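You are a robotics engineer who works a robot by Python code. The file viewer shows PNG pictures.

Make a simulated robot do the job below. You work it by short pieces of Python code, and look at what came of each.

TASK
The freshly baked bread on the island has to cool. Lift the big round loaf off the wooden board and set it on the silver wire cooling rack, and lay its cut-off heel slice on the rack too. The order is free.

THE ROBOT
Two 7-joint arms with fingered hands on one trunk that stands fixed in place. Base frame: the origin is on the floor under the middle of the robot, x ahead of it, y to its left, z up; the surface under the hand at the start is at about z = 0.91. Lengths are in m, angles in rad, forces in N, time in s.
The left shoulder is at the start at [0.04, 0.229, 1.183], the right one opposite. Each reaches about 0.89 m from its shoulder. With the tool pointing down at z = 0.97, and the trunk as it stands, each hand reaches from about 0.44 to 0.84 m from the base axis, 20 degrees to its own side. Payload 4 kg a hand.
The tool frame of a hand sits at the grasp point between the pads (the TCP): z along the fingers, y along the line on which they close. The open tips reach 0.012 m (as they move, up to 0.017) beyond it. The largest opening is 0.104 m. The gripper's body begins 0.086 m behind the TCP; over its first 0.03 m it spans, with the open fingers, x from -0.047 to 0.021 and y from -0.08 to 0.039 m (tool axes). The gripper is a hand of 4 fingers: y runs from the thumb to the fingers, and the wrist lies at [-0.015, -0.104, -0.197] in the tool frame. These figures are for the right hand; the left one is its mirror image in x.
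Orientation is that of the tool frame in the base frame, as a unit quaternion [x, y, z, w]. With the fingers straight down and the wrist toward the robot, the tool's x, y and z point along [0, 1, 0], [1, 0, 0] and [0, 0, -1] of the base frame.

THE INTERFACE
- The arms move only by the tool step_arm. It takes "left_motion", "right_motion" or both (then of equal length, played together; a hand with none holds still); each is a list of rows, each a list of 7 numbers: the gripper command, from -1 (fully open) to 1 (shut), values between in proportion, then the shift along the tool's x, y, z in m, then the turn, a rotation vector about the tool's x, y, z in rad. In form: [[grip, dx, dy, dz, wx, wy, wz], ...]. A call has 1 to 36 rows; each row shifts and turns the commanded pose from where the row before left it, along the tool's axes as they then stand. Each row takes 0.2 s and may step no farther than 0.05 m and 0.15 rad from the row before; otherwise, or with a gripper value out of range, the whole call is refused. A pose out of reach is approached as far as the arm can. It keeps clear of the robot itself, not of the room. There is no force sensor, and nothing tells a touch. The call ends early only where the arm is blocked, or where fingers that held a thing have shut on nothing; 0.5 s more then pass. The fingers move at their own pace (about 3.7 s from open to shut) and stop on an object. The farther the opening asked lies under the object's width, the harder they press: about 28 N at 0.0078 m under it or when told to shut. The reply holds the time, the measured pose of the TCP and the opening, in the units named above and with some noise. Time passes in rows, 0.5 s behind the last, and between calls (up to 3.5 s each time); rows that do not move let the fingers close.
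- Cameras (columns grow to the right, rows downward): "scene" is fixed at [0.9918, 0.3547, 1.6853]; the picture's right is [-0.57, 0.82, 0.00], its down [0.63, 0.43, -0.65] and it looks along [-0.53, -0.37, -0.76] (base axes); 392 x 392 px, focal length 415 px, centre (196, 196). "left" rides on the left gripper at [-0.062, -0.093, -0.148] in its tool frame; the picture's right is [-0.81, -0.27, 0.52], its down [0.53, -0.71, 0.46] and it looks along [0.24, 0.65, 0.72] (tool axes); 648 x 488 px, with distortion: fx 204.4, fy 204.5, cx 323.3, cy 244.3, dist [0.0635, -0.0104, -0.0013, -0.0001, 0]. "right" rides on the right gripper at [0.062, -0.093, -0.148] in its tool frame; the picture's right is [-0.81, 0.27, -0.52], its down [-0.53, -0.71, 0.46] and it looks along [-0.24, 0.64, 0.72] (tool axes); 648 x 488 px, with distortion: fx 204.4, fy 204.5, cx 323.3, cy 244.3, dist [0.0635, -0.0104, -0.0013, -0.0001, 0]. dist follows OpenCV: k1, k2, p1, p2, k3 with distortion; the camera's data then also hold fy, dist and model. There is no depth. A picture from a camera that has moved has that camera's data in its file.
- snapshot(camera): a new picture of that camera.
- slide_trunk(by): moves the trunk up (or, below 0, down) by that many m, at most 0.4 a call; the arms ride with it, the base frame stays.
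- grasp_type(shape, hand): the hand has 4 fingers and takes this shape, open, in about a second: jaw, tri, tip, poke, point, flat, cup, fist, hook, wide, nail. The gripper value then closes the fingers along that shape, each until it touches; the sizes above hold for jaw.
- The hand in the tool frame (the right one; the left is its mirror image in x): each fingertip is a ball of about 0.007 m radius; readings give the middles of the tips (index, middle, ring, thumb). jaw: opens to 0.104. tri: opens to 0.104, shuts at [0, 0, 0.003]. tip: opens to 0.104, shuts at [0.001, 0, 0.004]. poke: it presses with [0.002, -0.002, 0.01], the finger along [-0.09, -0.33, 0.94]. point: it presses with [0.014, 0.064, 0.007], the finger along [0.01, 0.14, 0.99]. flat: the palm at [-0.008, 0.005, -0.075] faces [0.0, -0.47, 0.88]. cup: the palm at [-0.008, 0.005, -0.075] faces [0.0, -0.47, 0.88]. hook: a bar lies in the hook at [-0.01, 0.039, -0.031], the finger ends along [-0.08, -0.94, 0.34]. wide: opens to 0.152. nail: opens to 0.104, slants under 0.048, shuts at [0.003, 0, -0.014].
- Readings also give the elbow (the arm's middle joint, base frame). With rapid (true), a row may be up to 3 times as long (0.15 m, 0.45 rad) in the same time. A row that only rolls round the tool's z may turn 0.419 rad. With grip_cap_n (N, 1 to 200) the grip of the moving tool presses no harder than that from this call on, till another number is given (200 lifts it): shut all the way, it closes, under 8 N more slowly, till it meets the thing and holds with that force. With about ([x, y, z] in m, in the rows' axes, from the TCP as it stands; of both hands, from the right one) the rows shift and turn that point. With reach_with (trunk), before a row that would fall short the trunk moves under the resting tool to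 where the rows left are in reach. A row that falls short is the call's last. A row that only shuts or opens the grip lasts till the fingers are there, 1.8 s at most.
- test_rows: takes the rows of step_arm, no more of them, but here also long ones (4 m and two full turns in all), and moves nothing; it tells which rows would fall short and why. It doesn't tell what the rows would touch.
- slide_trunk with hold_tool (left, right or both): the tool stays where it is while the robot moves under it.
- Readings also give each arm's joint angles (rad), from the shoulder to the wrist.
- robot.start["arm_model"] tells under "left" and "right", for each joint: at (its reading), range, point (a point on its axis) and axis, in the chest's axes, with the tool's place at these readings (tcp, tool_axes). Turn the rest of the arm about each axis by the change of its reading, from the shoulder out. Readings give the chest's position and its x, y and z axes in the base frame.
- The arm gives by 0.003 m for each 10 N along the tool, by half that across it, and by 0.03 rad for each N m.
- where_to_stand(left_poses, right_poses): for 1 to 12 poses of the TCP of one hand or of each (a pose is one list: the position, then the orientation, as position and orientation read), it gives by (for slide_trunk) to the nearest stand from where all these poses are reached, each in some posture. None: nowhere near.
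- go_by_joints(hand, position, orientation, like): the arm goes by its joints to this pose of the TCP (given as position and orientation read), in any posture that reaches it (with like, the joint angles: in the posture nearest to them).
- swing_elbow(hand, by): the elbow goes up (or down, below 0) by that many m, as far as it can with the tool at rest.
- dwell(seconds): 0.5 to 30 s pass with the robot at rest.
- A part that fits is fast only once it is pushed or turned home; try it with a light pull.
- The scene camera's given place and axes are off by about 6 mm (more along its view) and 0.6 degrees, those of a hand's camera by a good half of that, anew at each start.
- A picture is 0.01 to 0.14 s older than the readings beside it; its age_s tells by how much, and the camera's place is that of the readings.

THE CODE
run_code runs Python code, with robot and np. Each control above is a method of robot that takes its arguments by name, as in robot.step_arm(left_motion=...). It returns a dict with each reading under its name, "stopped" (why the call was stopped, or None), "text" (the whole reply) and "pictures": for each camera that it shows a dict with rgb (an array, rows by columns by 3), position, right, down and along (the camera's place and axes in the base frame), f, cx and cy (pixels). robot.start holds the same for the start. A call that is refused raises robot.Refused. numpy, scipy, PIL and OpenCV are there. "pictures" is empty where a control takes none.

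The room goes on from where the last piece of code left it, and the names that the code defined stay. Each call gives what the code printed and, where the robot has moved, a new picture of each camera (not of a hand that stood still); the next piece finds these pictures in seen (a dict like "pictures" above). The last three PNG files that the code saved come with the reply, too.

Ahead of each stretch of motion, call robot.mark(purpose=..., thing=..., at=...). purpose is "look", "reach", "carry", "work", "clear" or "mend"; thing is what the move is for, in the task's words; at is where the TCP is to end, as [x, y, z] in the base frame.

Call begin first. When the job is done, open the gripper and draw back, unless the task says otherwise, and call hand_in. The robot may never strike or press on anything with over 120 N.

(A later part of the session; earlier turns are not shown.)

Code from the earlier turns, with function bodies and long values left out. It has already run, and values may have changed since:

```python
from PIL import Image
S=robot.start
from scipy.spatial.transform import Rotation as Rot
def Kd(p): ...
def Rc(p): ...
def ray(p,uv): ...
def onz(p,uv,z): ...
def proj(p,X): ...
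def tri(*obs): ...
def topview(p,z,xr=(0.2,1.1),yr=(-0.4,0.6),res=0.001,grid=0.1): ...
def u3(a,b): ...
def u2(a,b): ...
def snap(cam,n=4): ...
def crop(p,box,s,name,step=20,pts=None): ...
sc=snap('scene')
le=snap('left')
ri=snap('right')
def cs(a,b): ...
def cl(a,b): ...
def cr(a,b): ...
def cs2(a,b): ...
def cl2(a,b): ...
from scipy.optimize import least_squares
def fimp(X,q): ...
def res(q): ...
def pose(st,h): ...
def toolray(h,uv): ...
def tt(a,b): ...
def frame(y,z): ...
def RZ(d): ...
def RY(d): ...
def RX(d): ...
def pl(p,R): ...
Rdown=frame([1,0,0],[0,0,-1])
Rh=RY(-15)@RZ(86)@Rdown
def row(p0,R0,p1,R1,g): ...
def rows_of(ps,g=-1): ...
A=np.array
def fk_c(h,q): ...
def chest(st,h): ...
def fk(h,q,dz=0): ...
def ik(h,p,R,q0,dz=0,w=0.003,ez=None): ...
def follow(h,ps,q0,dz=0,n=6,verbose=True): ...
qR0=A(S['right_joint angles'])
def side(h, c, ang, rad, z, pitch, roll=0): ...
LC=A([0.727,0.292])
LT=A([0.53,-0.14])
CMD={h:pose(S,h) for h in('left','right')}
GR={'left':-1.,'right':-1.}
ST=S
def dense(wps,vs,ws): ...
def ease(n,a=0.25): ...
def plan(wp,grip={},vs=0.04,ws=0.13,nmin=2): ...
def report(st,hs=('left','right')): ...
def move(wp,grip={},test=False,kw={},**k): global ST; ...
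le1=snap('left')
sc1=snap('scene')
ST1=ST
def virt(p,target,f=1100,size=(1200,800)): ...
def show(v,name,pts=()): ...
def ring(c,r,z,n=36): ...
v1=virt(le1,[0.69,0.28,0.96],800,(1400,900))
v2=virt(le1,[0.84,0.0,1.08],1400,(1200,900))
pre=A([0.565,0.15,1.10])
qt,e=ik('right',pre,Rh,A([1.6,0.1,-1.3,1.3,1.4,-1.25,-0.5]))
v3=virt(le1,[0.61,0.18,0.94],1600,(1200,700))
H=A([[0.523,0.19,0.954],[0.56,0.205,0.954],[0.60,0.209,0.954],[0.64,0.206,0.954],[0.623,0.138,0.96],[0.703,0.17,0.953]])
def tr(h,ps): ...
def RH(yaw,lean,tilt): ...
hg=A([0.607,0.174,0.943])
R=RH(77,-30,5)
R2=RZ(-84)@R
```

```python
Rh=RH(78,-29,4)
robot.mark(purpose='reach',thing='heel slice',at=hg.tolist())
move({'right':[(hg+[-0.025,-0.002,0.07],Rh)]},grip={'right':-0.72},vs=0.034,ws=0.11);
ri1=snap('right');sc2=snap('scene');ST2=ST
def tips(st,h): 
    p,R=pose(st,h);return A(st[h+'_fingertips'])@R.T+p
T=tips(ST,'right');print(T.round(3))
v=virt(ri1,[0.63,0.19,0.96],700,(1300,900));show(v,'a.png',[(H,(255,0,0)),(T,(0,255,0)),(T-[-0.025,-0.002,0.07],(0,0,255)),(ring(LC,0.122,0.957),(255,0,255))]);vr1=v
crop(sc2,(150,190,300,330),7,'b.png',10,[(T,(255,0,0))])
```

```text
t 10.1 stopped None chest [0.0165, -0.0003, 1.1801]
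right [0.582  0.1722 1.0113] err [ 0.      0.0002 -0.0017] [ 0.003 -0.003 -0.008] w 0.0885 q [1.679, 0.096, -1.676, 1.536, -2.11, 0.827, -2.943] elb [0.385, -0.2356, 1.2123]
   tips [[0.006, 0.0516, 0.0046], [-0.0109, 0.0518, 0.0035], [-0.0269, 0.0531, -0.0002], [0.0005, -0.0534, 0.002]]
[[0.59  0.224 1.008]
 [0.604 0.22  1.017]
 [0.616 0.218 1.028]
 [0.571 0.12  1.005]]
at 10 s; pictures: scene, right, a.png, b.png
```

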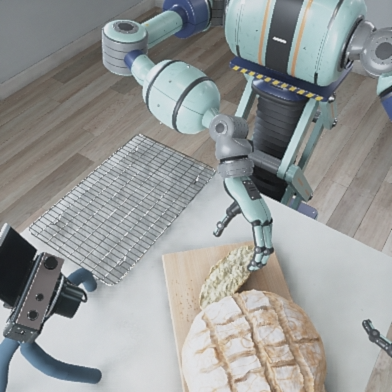

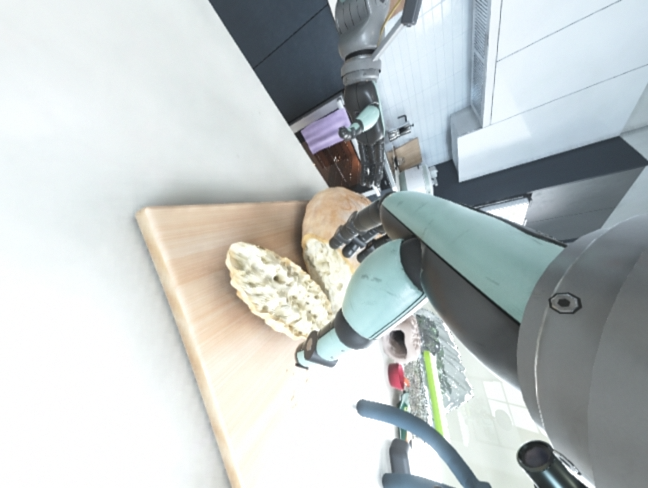

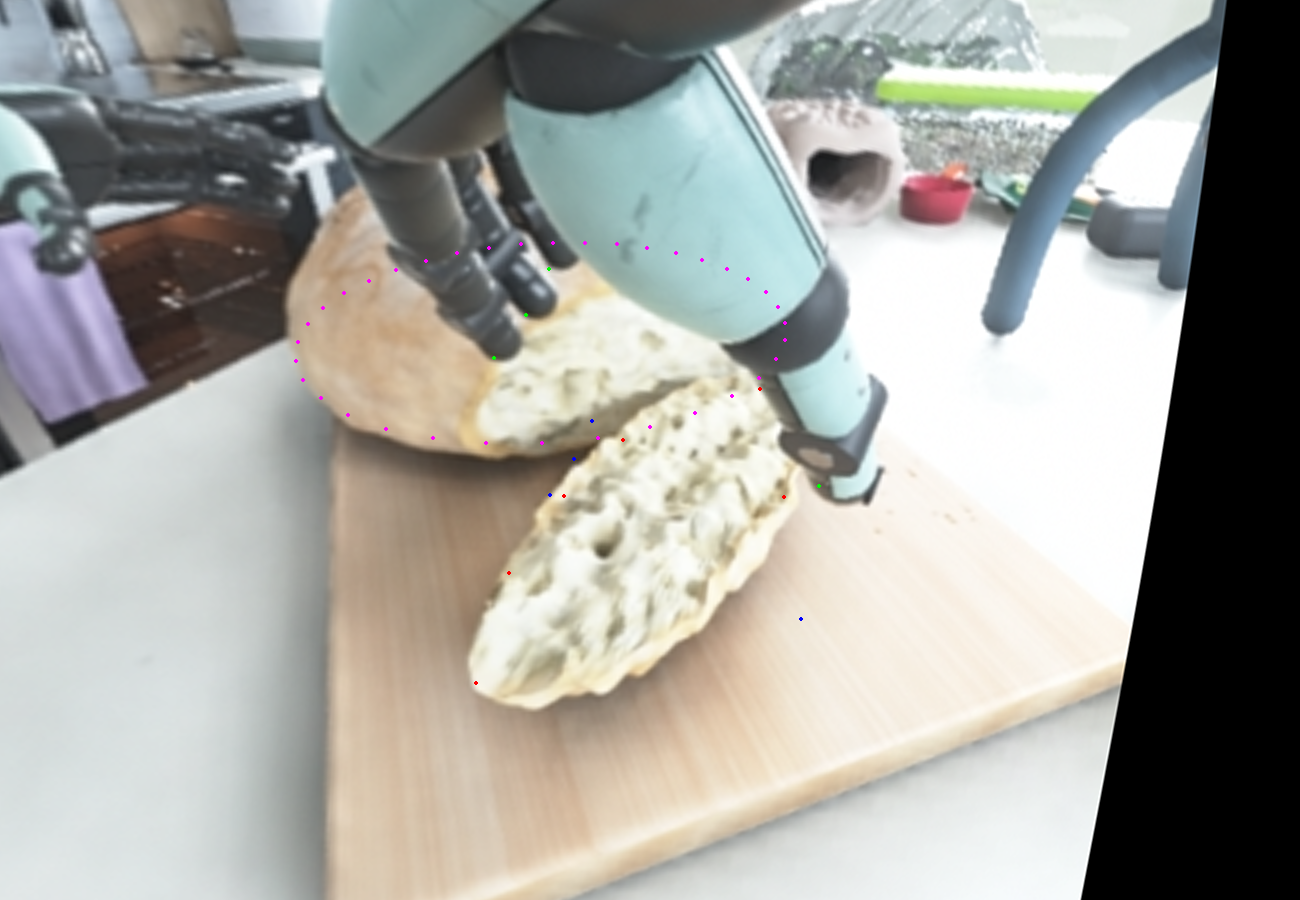

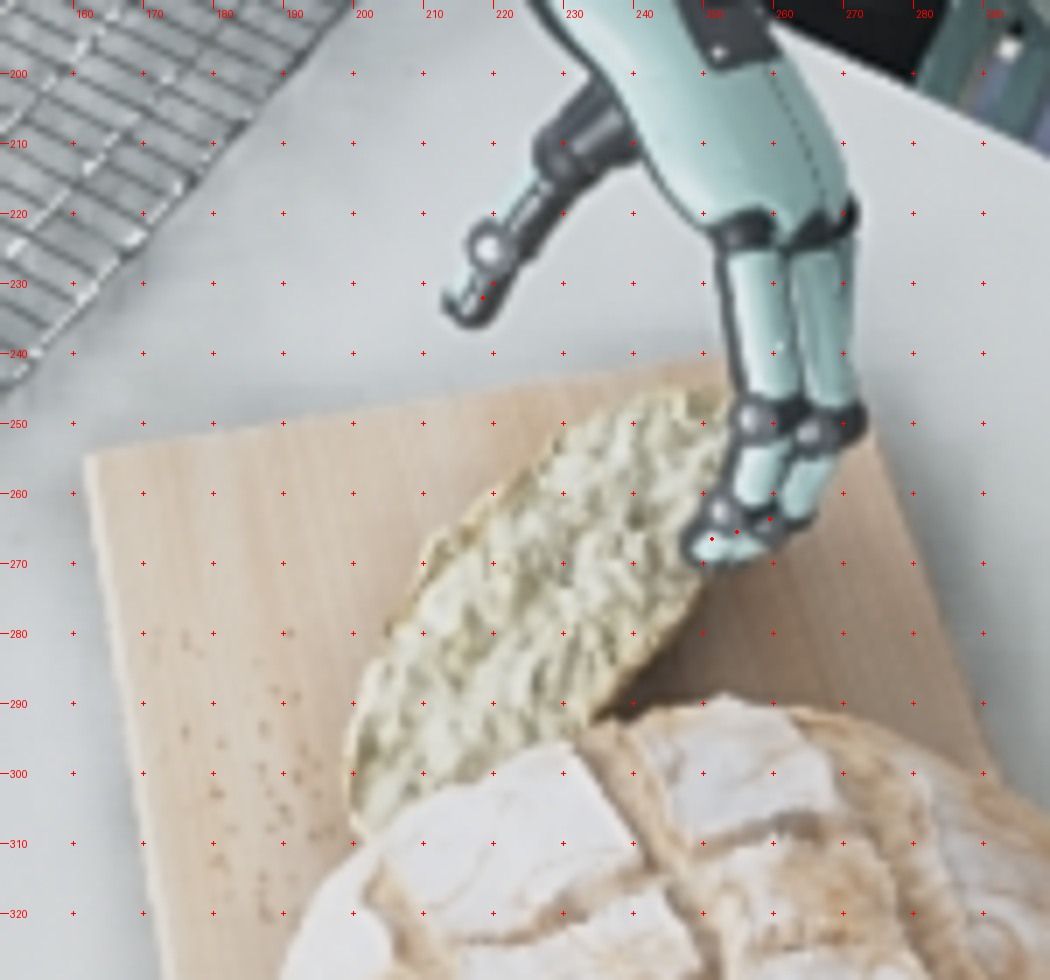

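```python
def src(v,uv):
    o,d=ray(v,uv);return v['src'],tuple(proj(v['src'],o+d)[0])
for p_,k in((sc,0),(sc1,0),(sc2,0),(le,1),(le1,1),(ri,2),(ri1,2)): p_['k']=k
crop(ri1,(120,190,180,240),14,'a.png',10)
known=[(tips(ST1,'left')[3],(sc,(365.6,322.8))),(tips(ST2,'right')[3],(sc,(217.2,232.6))),(tips(ST2,'right')[2],(sc,(250.5,267))),
 (tips(S,'right')[0],(sc,(39.8,107.8))),(tips(S,'left')[0],(sc,(279.2,206.5))),(tips(S,'left')[2],(sc,(297,215))),(tips(S,'right')[3],(sc,(82,77.8))),
 (tips(S,'right')[0],(ri,(337,237.5))),(tips(S,'right')[1],(ri,(349,246.5))),(tips(S,'right')[2],(ri,(363,252))),
 (tips(ST2,'right')[0],src(vr1,(500,340))),(tips(ST2,'right')[1],src(vr1,(537,298))),(tips(ST2,'right')[3],src(vr1,(843,475))),(tips(ST2,'left')[3],src(vr1,(62,255))),
 (tips(S,'left')[0],(le,(315,233.5))),(tips(S,'left')[1],(le,(303,242))),(tips(ST1,'left')[3],src(v1,(748,695)))]
pts={'c1':[(sc,cs(74,180)),(le,cl(1150,141)),(ri,cr(430,882))],
'c2':[(sc,cs(718,82)),(le,cl(957,910)),(ri1,(145,208))],
'hole':[(sc,cs(545,235)),(le,cl(738,505)),src(vr1,(604,547))],
'bump':[(sc,cs(370,255)),(le,cl(808,320)),src(v3,(575,210))],
'foot1':[(sc,u3(288,1128)),(le,u2(736,312)),(ri,u2(381,275)),src(vr1,(1002,318))],
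'foot2':[(sc,cs2(367,668)),(le,cl2(772,710)),(ri,cr(843,803)),src(v2,(780,805))],
'strap':[(sc,cs2(342,720)),(le,cl2(478,545)),(ri,cr(800,475)),src(v2,(587,557))],
'dial':[(sc,cs2(203,572)),(le,cl2(250,20)),src(v2,(517,152))],
'btn':[(sc,cs2(131,779)),(le,cl2(115,110)),src(v2,(341,163))],
'gr':[(sc,cs(1015,686)),src(v1,(640,525))],
'rk':[(sc,cs2(455,660)),(le,cl2(718,792)),(ri,cr(728,781))]}
def corr(p,c):
    q=dict(p);R=Rc(p);q['position']=A(p['position'])+R@c[:3];R=R@Rot.from_rotvec(c[3:]).as_matrix()
    q['right'],q['down'],q['along']=R.T;return q
def ba():
    X0=A([tri(*o)[0] for o in pts.values()])
    def f(x):
        C=x[:18].reshape(3,6);X=x[18:].reshape(-1,3);r=[]
        def e(P,p,uv,s):
            o,v=ray(corr(p,C[p['k']]),uv);d=np.linalg.norm(P-o);return np.cross(P-o,v)/np.hypot(s,0.7*d/p['f'])
        for P,(p,uv) in known: r.append(e(P,p,uv,0.0013))
        for P,o in zip(X,pts.values()):
            for p,uv in o: r.append(e(P,p,uv,0.001))
        r.append((C/A([[.005,.005,.008,.008,.008,.008],[.003,.003,.005,.005,.005,.005],[.003,.003,.005,.005,.005,.005]])).ravel())
        return np.concatenate(r)
    r=least_squares(f,np.r_[np.zeros(18),X0.ravel()],loss='soft_l1',x_scale=0.01)
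    print(r.x[:18].reshape(3,6).round(4),'rms',np.sqrt(np.mean(r.fun**2)))
    for k,P in zip(pts,r.x[18:].reshape(-1,3)): print(k,P.round(4))
    return r.x[:18].reshape(3,6)
CC=ba()
def cc(p): return corr(p,CC[p['k']])
for k,uv in dict(a=(455,660),b=(116,440),c=(558,56),d=(863,205)).items(): print(k,onz(cc(sc),cs2(*uv),0.922).round(3))
ims=[topview(cc(p),0.958,(0.48,0.74),(0.10,0.28),0.0004,0.02) for p in (sc,le,ri1)]
W=Image.new('RGB',(sum(i.width for i in ims),ims[0].height));x=0
for i in ims: W.paste(i,(x,0));x+=i.width
W.save('b.png')
```

```text
[[ 0.001   0.0004  0.006   0.0001  0.0027 -0.    ]
 [-0.0008  0.0031 -0.0012  0.001   0.0001  0.0027]
 [-0.0034 -0.0011  0.0066  0.005  -0.005  -0.0012]] rms 0.4392496592272275
c1 [0.6362 0.0257 0.9225]
c2 [0.4686 0.1949 0.9233]
hole [0.5784 0.1849 0.9546]
bump [0.6211 0.1395 0.9579]
foot1 [0.8983 0.0787 0.92  ]
foot2 [ 0.7746 -0.0499  0.9185]
strap [0.8318 0.0217 1.0352]
dial [0.8588 0.0312 1.2   ]
btn [0.9217 0.0656 1.1971]
gr [0.6495 0.3739 0.9905]
rk [ 0.7475 -0.0108  0.9234]
a [ 0.748 -0.013  0.922]
b [ 0.752 -0.26   0.922]
c [ 0.363 -0.262  0.922]
d [ 0.363 -0.014  0.922]
at 10 s; pictures: a.png, b.png
```

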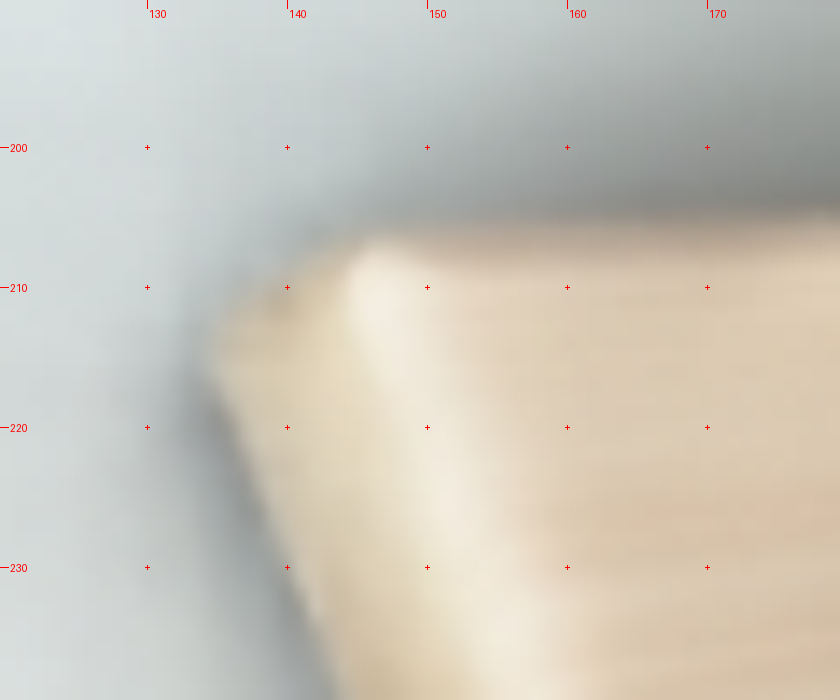

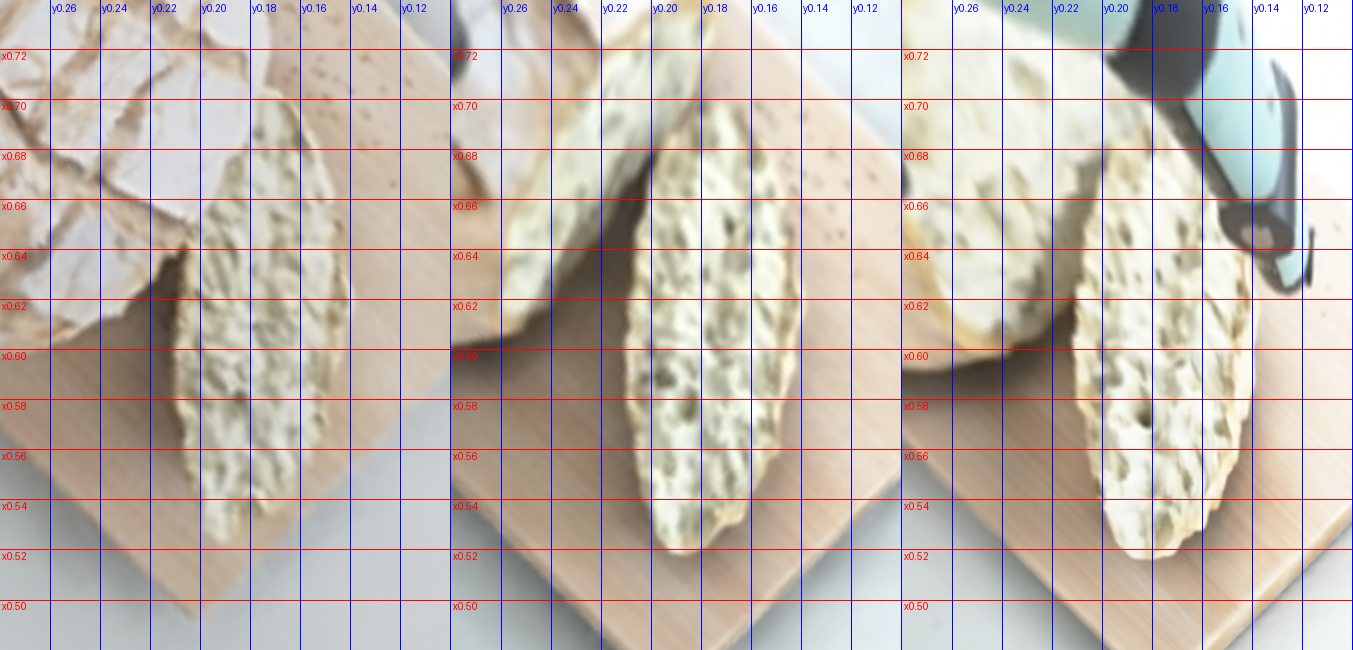

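```python
hg=A([0.605,0.177,0.945])
robot.mark(purpose='reach',thing='heel slice',at=hg.tolist())
rows,_=plan({'right':[(hg,Rh)]},vs=0.018)
ST=robot.step_arm(right_motion=rows['right']+[[GR['right'],0,0,0,0,0,0],[0.15,0,0,0,0,0,0],[0.15,0,0,0,0,0,0]],grip_cap_n=10)
CMD['right']=(hg,Rh);GR['right']=0.15
report(ST,['right']);print(tips(ST,'right').round(3))
def snapc(cam,n=3):
    p=snap(cam,n);p['k']={'scene':0,'left':1,'right':2}[cam];return cc(p)
r_=snapc('right');s_=snapc('scene')
show(virt(r_,[0.61,0.18,0.95],600,(1100,800)),'a.png')
crop(s_,(150,190,300,330),6,'b.png',10)
rG=r_;STG=ST
```

```text
t 13.4 stopped None chest [0.0165, 0.0006, 1.1851]
right [0.604  0.1785 0.9454] err [-0.001   0.0015  0.0004] [ 0.004 -0.004  0.003] w 0.0373 q [1.599, 0.045, -1.791, 1.403, -2.173, 0.675, -2.936] elb [0.3835, -0.2127, 1.19]
   tips [[0.0066, 0.0249, 0.0043], [-0.0104, 0.0276, 0.0025], [-0.029, 0.0242, 0.0008], [0.0012, -0.0232, 0.0022]]
[[0.606 0.204 0.94 ]
 [0.62  0.203 0.95 ]
 [0.634 0.196 0.961]
 [0.599 0.156 0.941]]
at 14 s; pictures: scene, right, a.png, b.png
```

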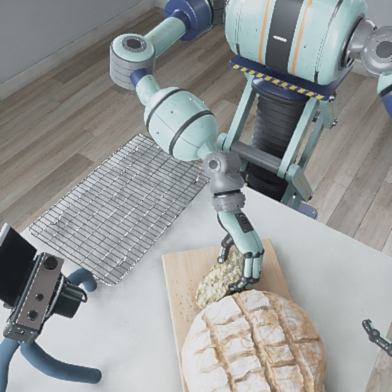

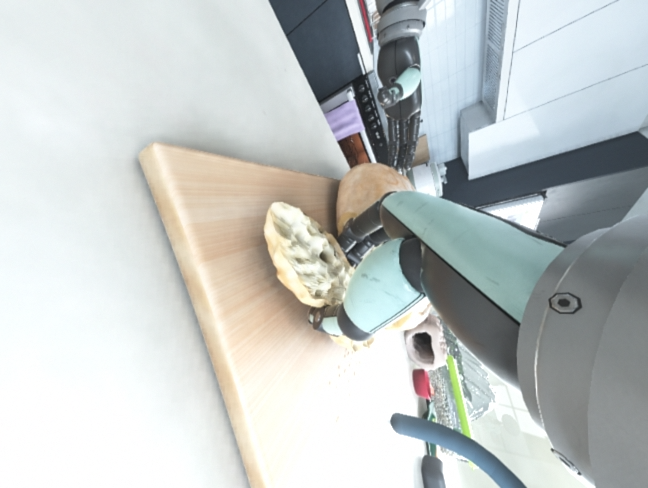

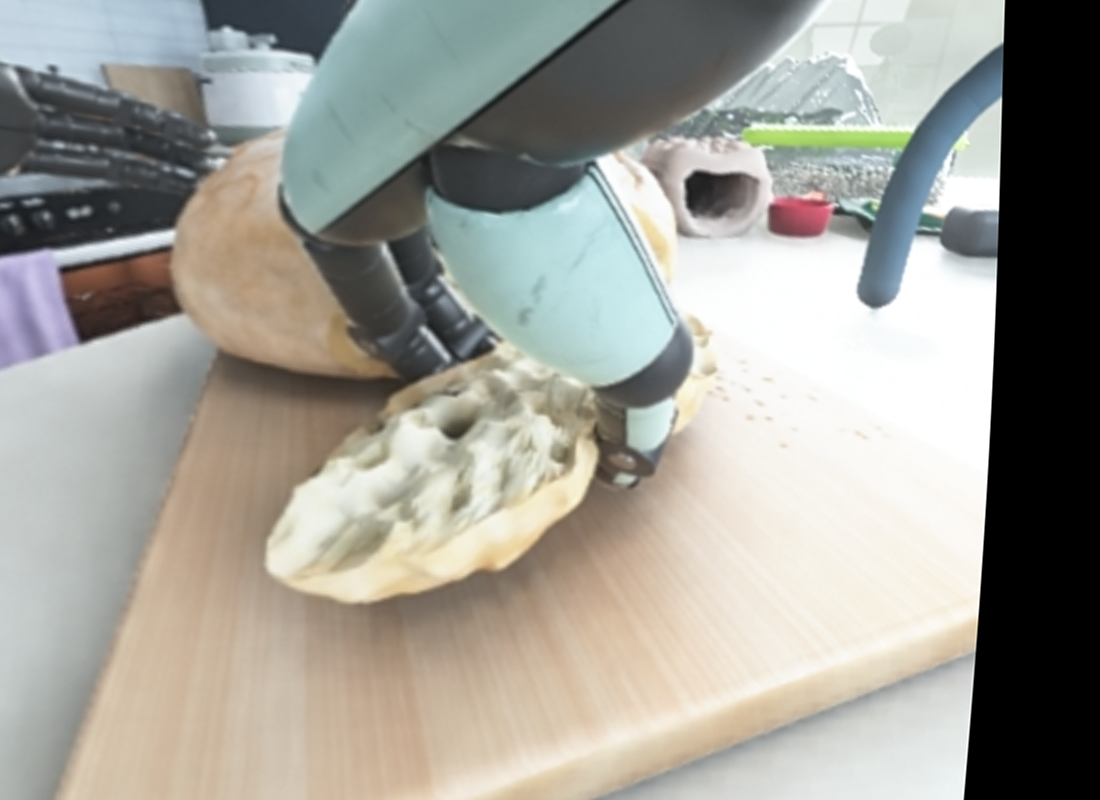

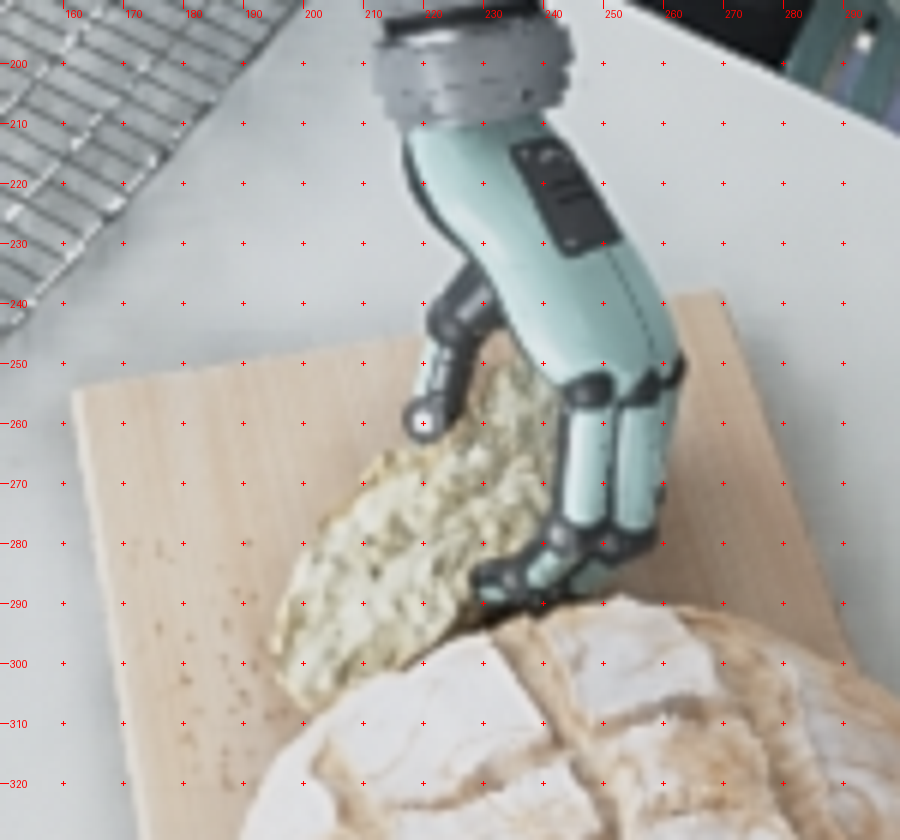

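```python
l_=snapc('left')
vG=virt(r_,[0.60,0.17,0.95],900,(1200,900));show(vG,'a.png',[(tips(ST,'right'),(0,255,0))])
vL=virt(l_,[0.63,0.18,0.96],1800,(1000,700));show(vL,'b.png',[(tips(ST,'right'),(0,255,0))])
crop(s_,(180,225,280,320),10,'c.png',10,[(tips(ST,'right'),(0,0,255))])
st=robot.snapshot(camera='right');print(st['text'])
```

```text
taken
at 14 s; pictures: a.png, b.png, c.png
```

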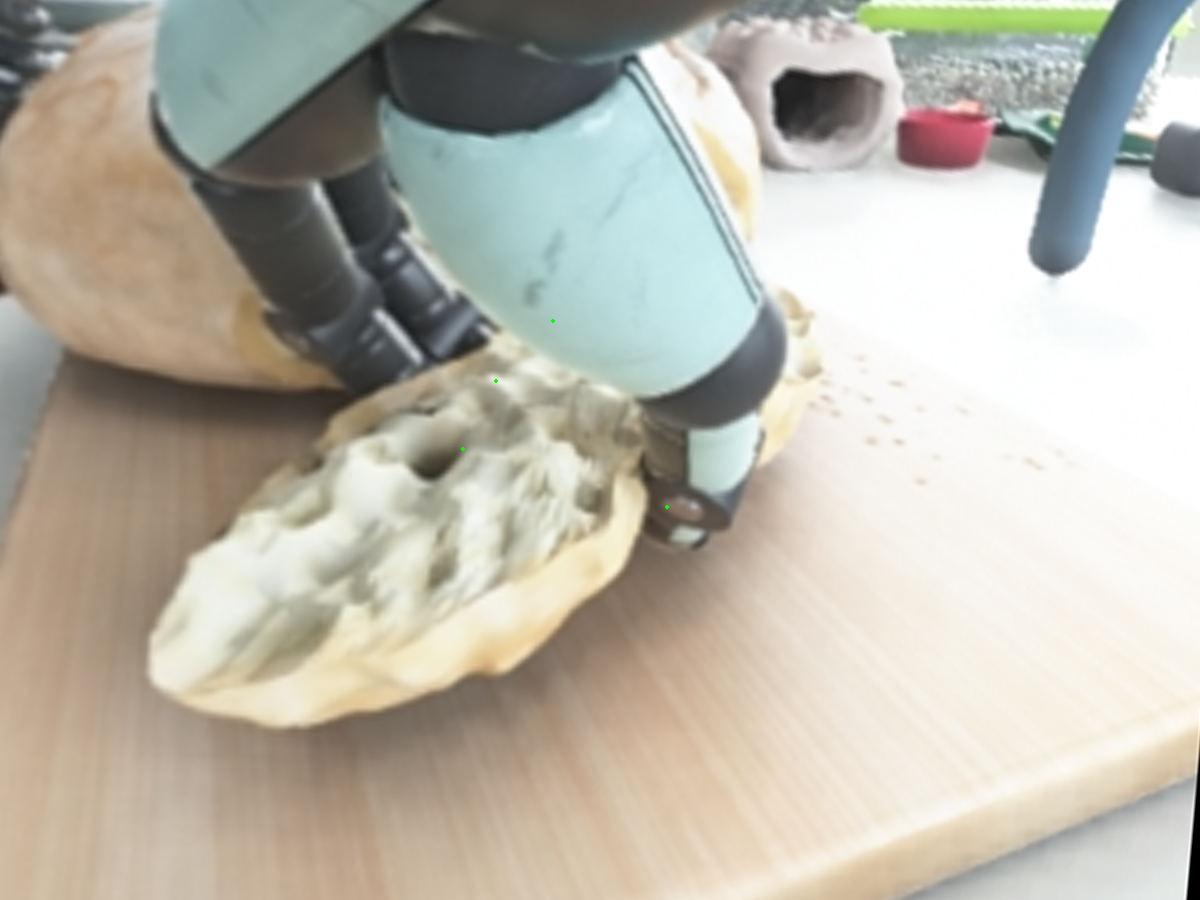

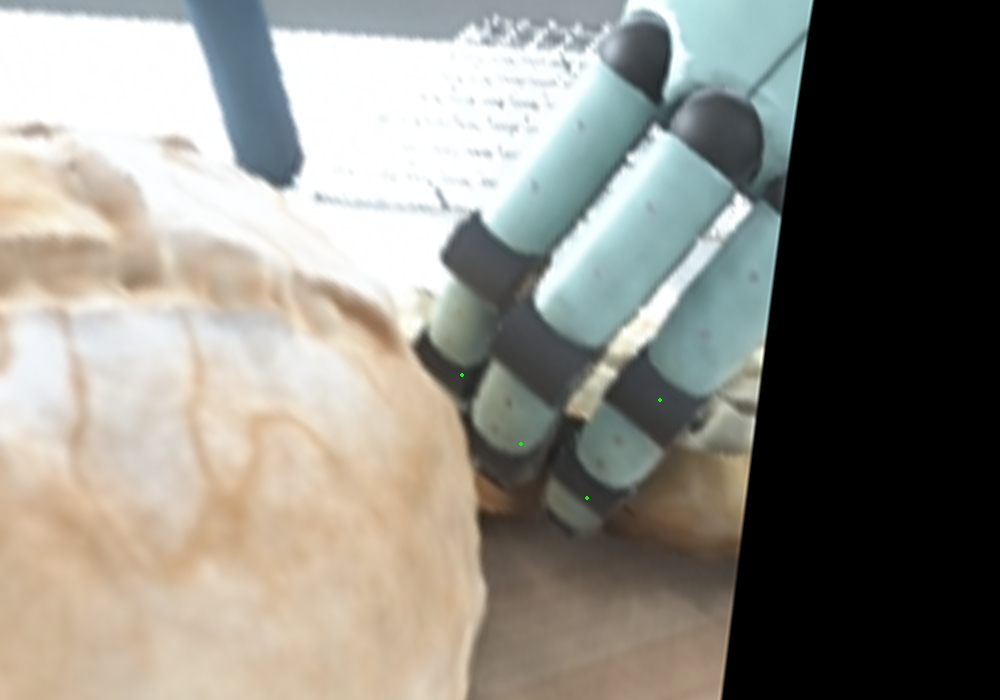

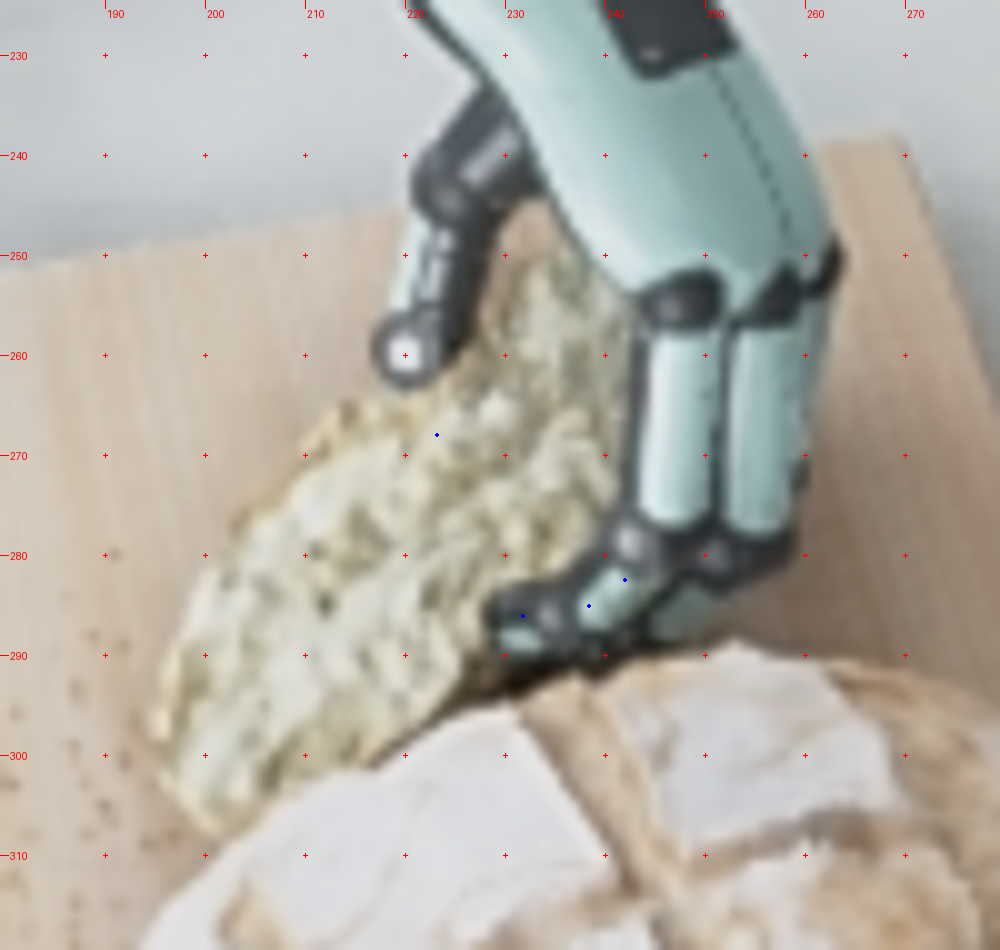

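```python
robot.mark(purpose='carry',thing='heel slice',at=[0.70,-0.135,0.945])
move({'right':[(hg+[-0.004,-0.012,0.04],Rh)]},vs=0.014);
r_=snapc('right');s_=snapc('scene')
a=crop(rG,(230,170,430,370),3,None);b=crop(r_,(230,170,430,370),3,None)
W=Image.new('RGB',(a.width*2,a.height));W.paste(a,(0,0));W.paste(b,(a.width,0));W.save('a.png')
crop(s_,(170,205,280,320),8,'b.png',10)
vG2=virt(r_,[0.60,0.16,0.99],800,(1100,800));show(vG2,'c.png')
```

```text
t 15.0 stopped None chest [0.0166, 0.0007, 1.1851]
right [0.6001 0.1663 0.9852] err [-0.0009  0.0013  0.0002] [ 0.004 -0.002  0.003] w 0.0354 q [1.674, 0.091, -1.766, 1.475, -2.1, 0.716, -2.955] elb [0.3851, -0.2293, 1.2142]
   tips [[0.0066, 0.0249, 0.0043], [-0.0113, 0.0248, 0.0042], [-0.0279, 0.0197, -0.0006], [0.0002, -0.0276, 0.0031]]
at 15 s; pictures: scene, right, a.png, b.png, c.png
```

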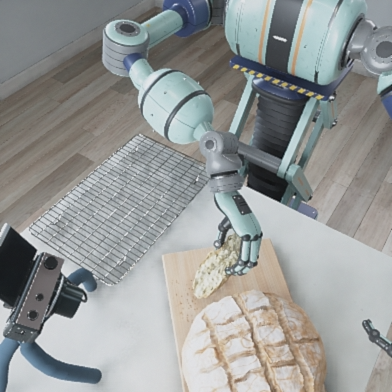

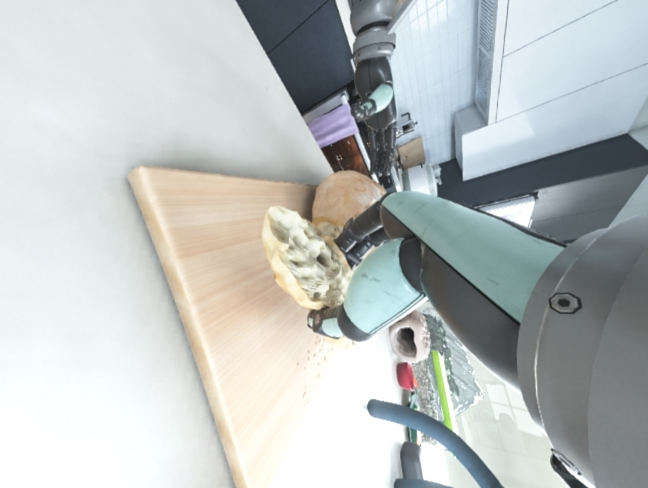

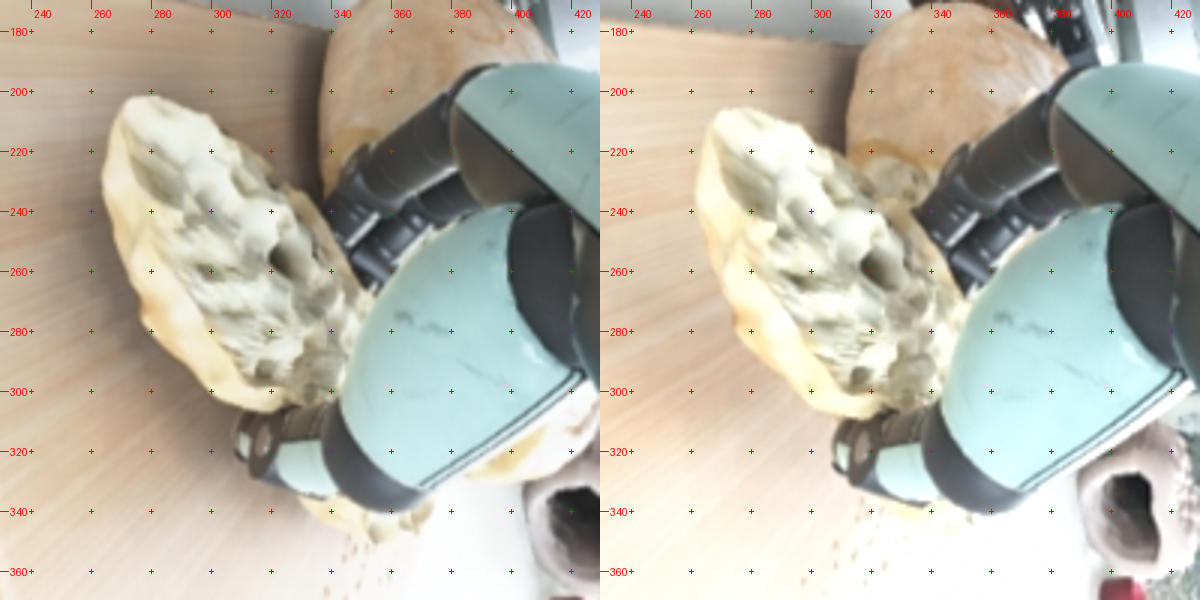

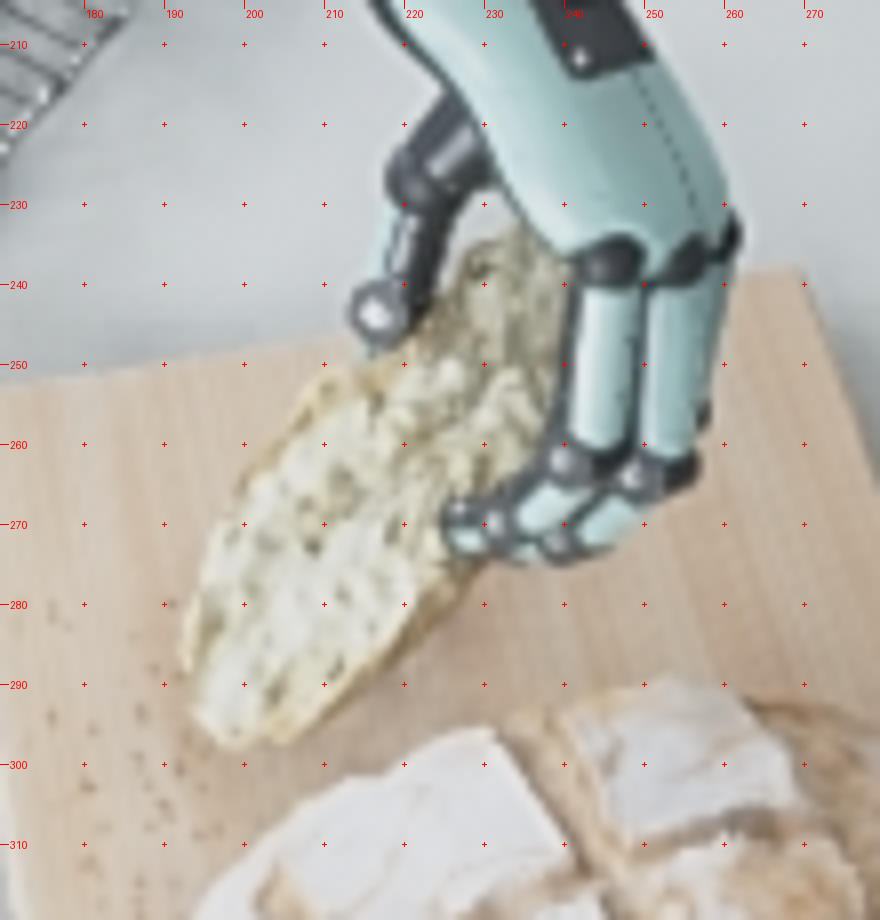

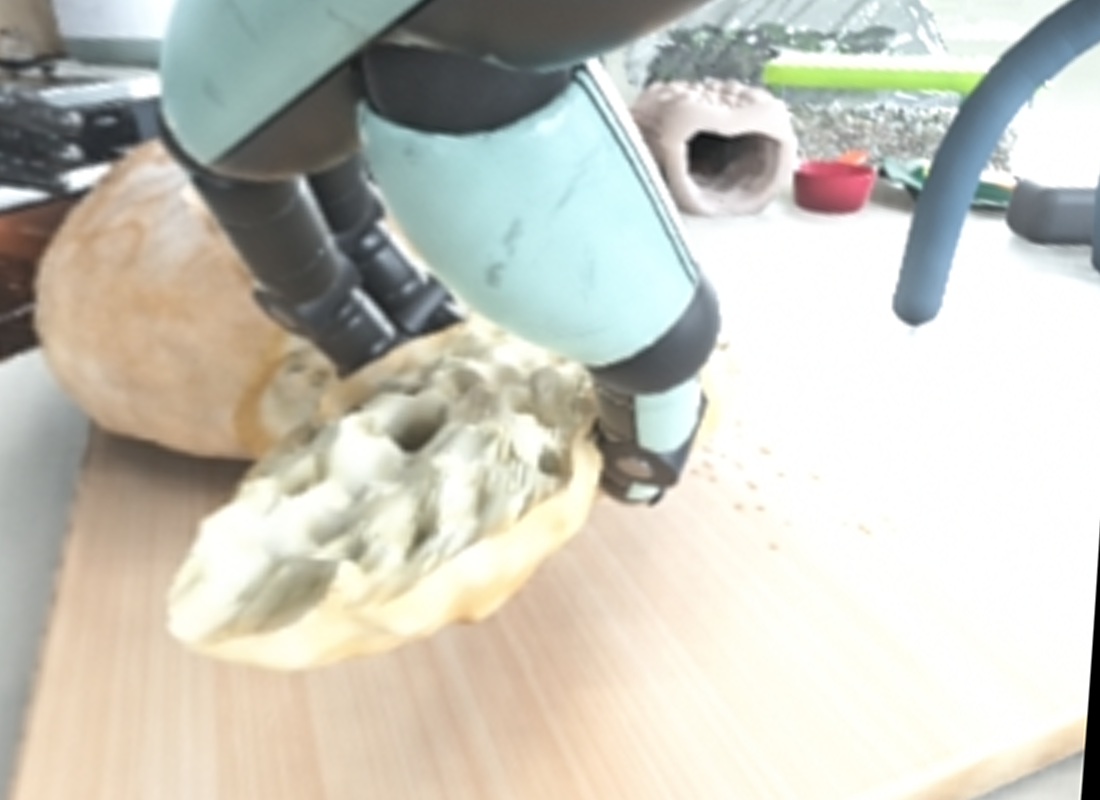

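```python
def c8(a,b): return (170+a/8-.5,205+b/8-.5)
print('hole',tri((s_,c8(515,378)),(vG2,(412,435))))
for z in(0.97,0.98,0.99,1.0): 
    a=onz(s_,c8(232,745),z);b=onz(vG2,(178,615),z);print(z,a.round(3),b.round(3))
Rp=RZ(-80)@Rh
hp_=A([0.698,-0.135,0.946])
wp=[(A([0.628,0.0,1.0]),RZ(-50)@Rh),(hp_+[0,0,0.028],Rp)]
ps=move({'right':wp},test=True,vs=0.026,ws=0.09)
far=Rh.T@(A([0.70,0.155,0.98])-CMD['right'][0]);near=Rh.T@(A([0.52,0.18,0.99])-CMD['right'][0])
for p,R in ps['right'][::2]: print((p+R@far).round(3),(p+R@near).round(3))
```

```text
hole (array([0.5782, 0.173 , 0.9898]), [0.0072, 0.0072])
0.97 [0.694 0.159 0.97 ] [0.532 0.204 0.97 ]
0.98 [0.698 0.162 0.98 ] [0.524 0.193 0.98 ]
0.99 [0.702 0.165 0.99 ] [0.517 0.183 0.99 ]
1.0 [0.706 0.167 1.   ] [0.51  0.172 1.   ]
21 every row is in reach
right fingertips at the last pose, as now bent (base frame): [[0.722, -0.133, 0.97], [0.721, -0.148, 0.978], [0.715, -0.161, 0.99], [0.67, -0.136, 0.97]]
[0.7   0.155 0.98 ] [0.52 0.18 0.99]
[0.7   0.146 0.982] [0.521 0.178 0.992]
[0.699 0.12  0.986] [0.524 0.17  0.996]
[0.696 0.076 0.991] [0.532 0.154 1.001]
[0.693 0.027 0.994] [0.545 0.132 1.004]
[ 0.69  -0.023  0.995] [0.563 0.107 1.005]
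[ 0.685 -0.073  0.995] [0.583 0.078 1.005]
[ 0.684 -0.122  0.992] [0.61  0.044 1.002]
[ 0.691 -0.173  0.984] [0.647 0.003 0.994]
[ 0.7   -0.212  0.975] [ 0.68  -0.032  0.985]
[ 0.705 -0.232  0.97 ] [ 0.697 -0.05   0.98 ]
at 15 s; pictures: scene
```

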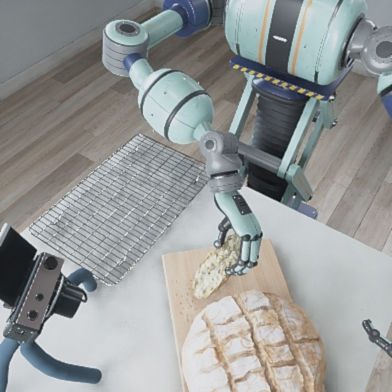

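```python
Rp=RZ(-83)@Rh;hp_=A([0.694,-0.133,0.946])
wp=[(A([0.628,0.0,1.0]),RZ(-52)@Rh),(hp_+[0,0,0.02],Rp)]
move({'right':wp},vs=0.026,ws=0.09);
r2=snapc('right');s2=snapc('scene')
a=crop(r_,(230,170,430,370),3,None);b=crop(r2,(230,170,430,370),3,None)
W=Image.new('RGB',(a.width*2,a.height));W.paste(a,(0,0));W.paste(b,(a.width,0));W.save('a.png')
def hcat(ims,name):
    W=Image.new('RGB',(sum(i.width for i in ims),max(i.height for i in ims)));x=0
    for i in ims: W.paste(i,(x,0));x+=i.width
    W.save(name)
hcat([topview(p,0.923,(0.52,0.80),(-0.3,0.02),0.0005,0.05) for p in (s2,r2)],'b.png')
show(virt(r2,[0.69,-0.13,0.95],600,(1100,800)),'c.png')
```

```text
t 20.5 stopped None chest [0.0167, 0.0005, 1.1851]
right [ 0.693  -0.134   0.9673] err [-0.001  -0.001   0.0013] [-0.002 -0.002 -0.003] w 0.0354 q [1.665, 0.257, -1.843, 1.306, -2.288, 1.487, -2.046] elb [0.38, -0.2884, 1.2058]
   tips [[0.0066, 0.0249, 0.0043], [-0.0113, 0.0248, 0.0042], [-0.0279, 0.0197, -0.0006], [0.0002, -0.0276, 0.0031]]
at 21 s; pictures: scene, right, a.png, b.png, c.png
```

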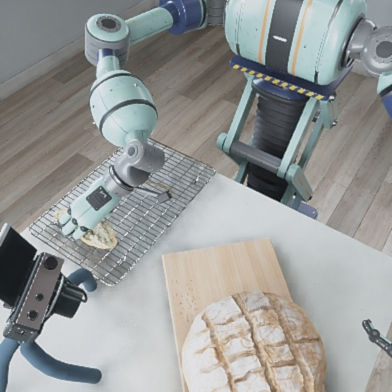

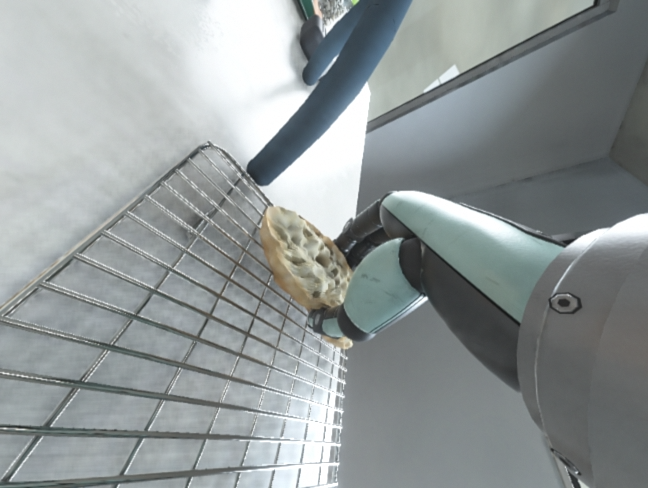

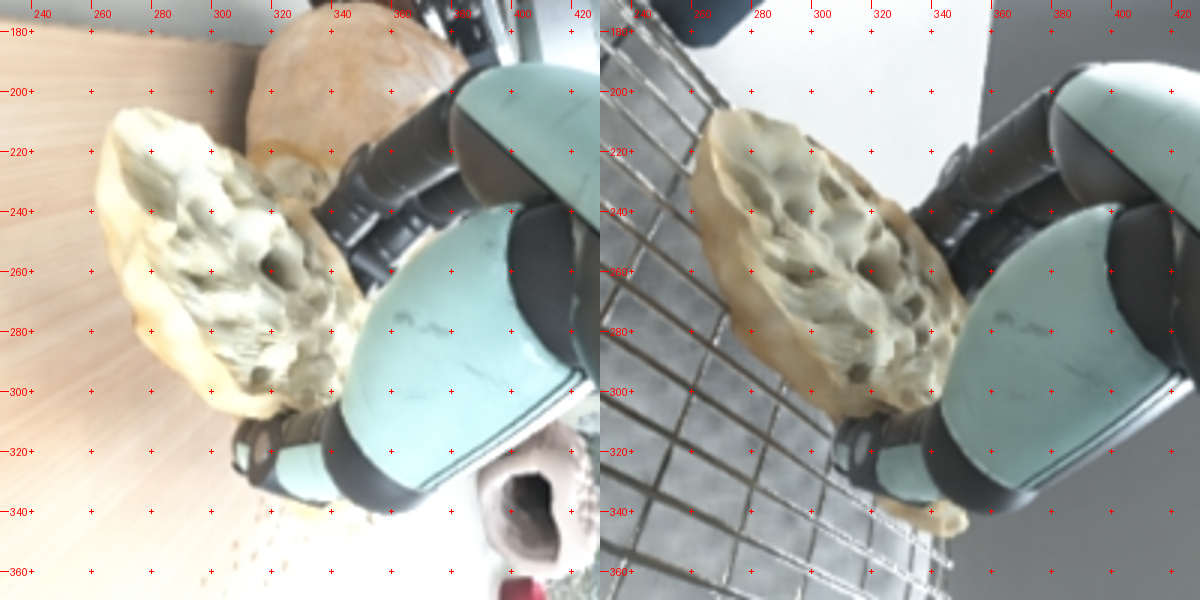

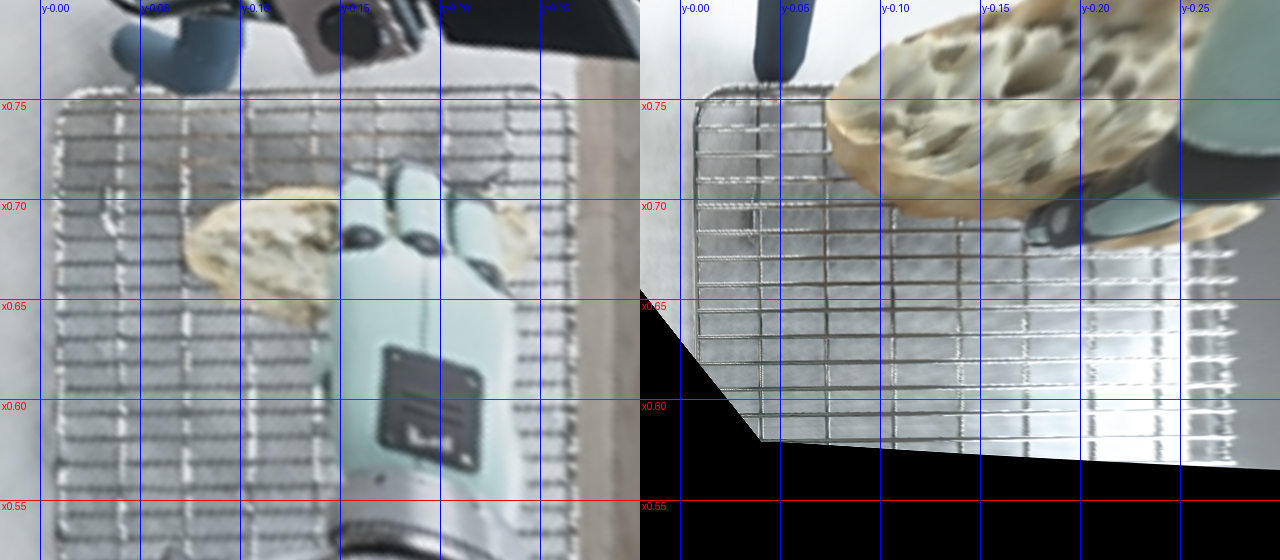

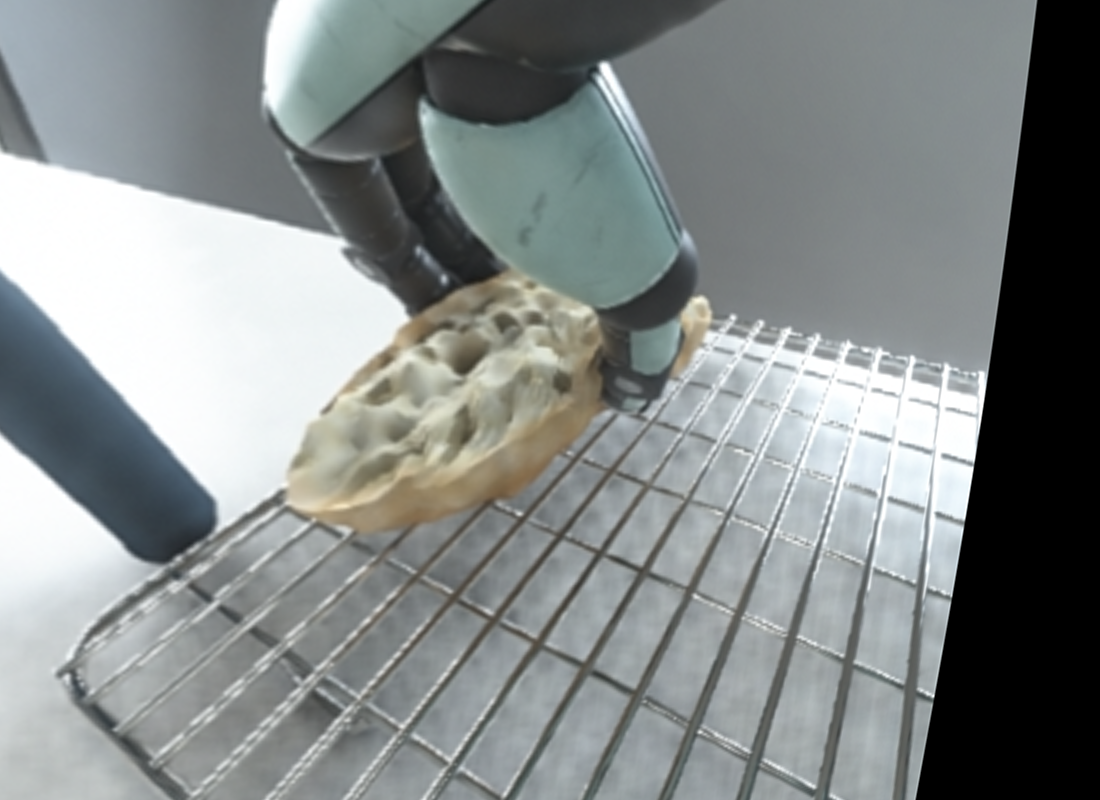

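```python
hp_=A([0.700,-0.133,0.9455])
robot.mark(purpose='carry',thing='heel slice',at=hp_.tolist())
move({'right':[(hp_,Rp)]},vs=0.008);
up=hp_+[-0.01,0.015,0.075]
robot.mark(purpose='clear',thing='heel slice',at=up.tolist())
GR['right']=-0.8
rows,_=plan({'right':[(hp_+[0,0.004,0.03],Rp),(up,Rp)]},vs=0.022)
ST=robot.step_arm(right_motion=[[-0.8,0,0,0,0,0,0]]+rows['right']);CMD['right']=(up,Rp);report(ST,['right'])
r3=snapc('right');s3=snapc('scene');l3=snapc('left')
hcat([topview(p,0.955,(0.52,0.80),(-0.3,0.02),0.0005,0.05) for p in (s3,r3)],'b.png')
show(virt(r3,[0.69,-0.13,0.95],700,(1100,800)),'c.png')
```

```text
t 21.6 stopped None chest [0.0164, 0.0006, 1.1851]
right [ 0.6988 -0.1321  0.9472] err [-0.0012  0.0009  0.0017] [-0.002 -0.002 -0.003] w 0.0354 q [1.634, 0.236, -1.857, 1.258, -2.306, 1.454, -2.04] elb [0.3833, -0.2825, 1.1945]
   tips [[0.0066, 0.0249, 0.0043], [-0.0113, 0.0248, 0.0042], [-0.0279, 0.0197, -0.0006], [0.0002, -0.0276, 0.0031]]
t 23.9 stopped None chest [0.0163, 0.0009, 1.1816]
right [ 0.6882 -0.1179  1.0211] err [-0.0018  0.0001  0.0006] [-0.002 -0.002 -0.003] w 0.0938 q [1.74, 0.236, -1.787, 1.309, -2.232, 1.56, -2.098] elb [0.3795, -0.2809, 1.2354]
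   tips [[0.0059, 0.0534, 0.0035], [-0.0109, 0.0536, 0.0044], [-0.0289, 0.0539, 0.0001], [0.0005, -0.055, 0.0032]]
at 24 s; pictures: scene, right, b.png, c.png
```

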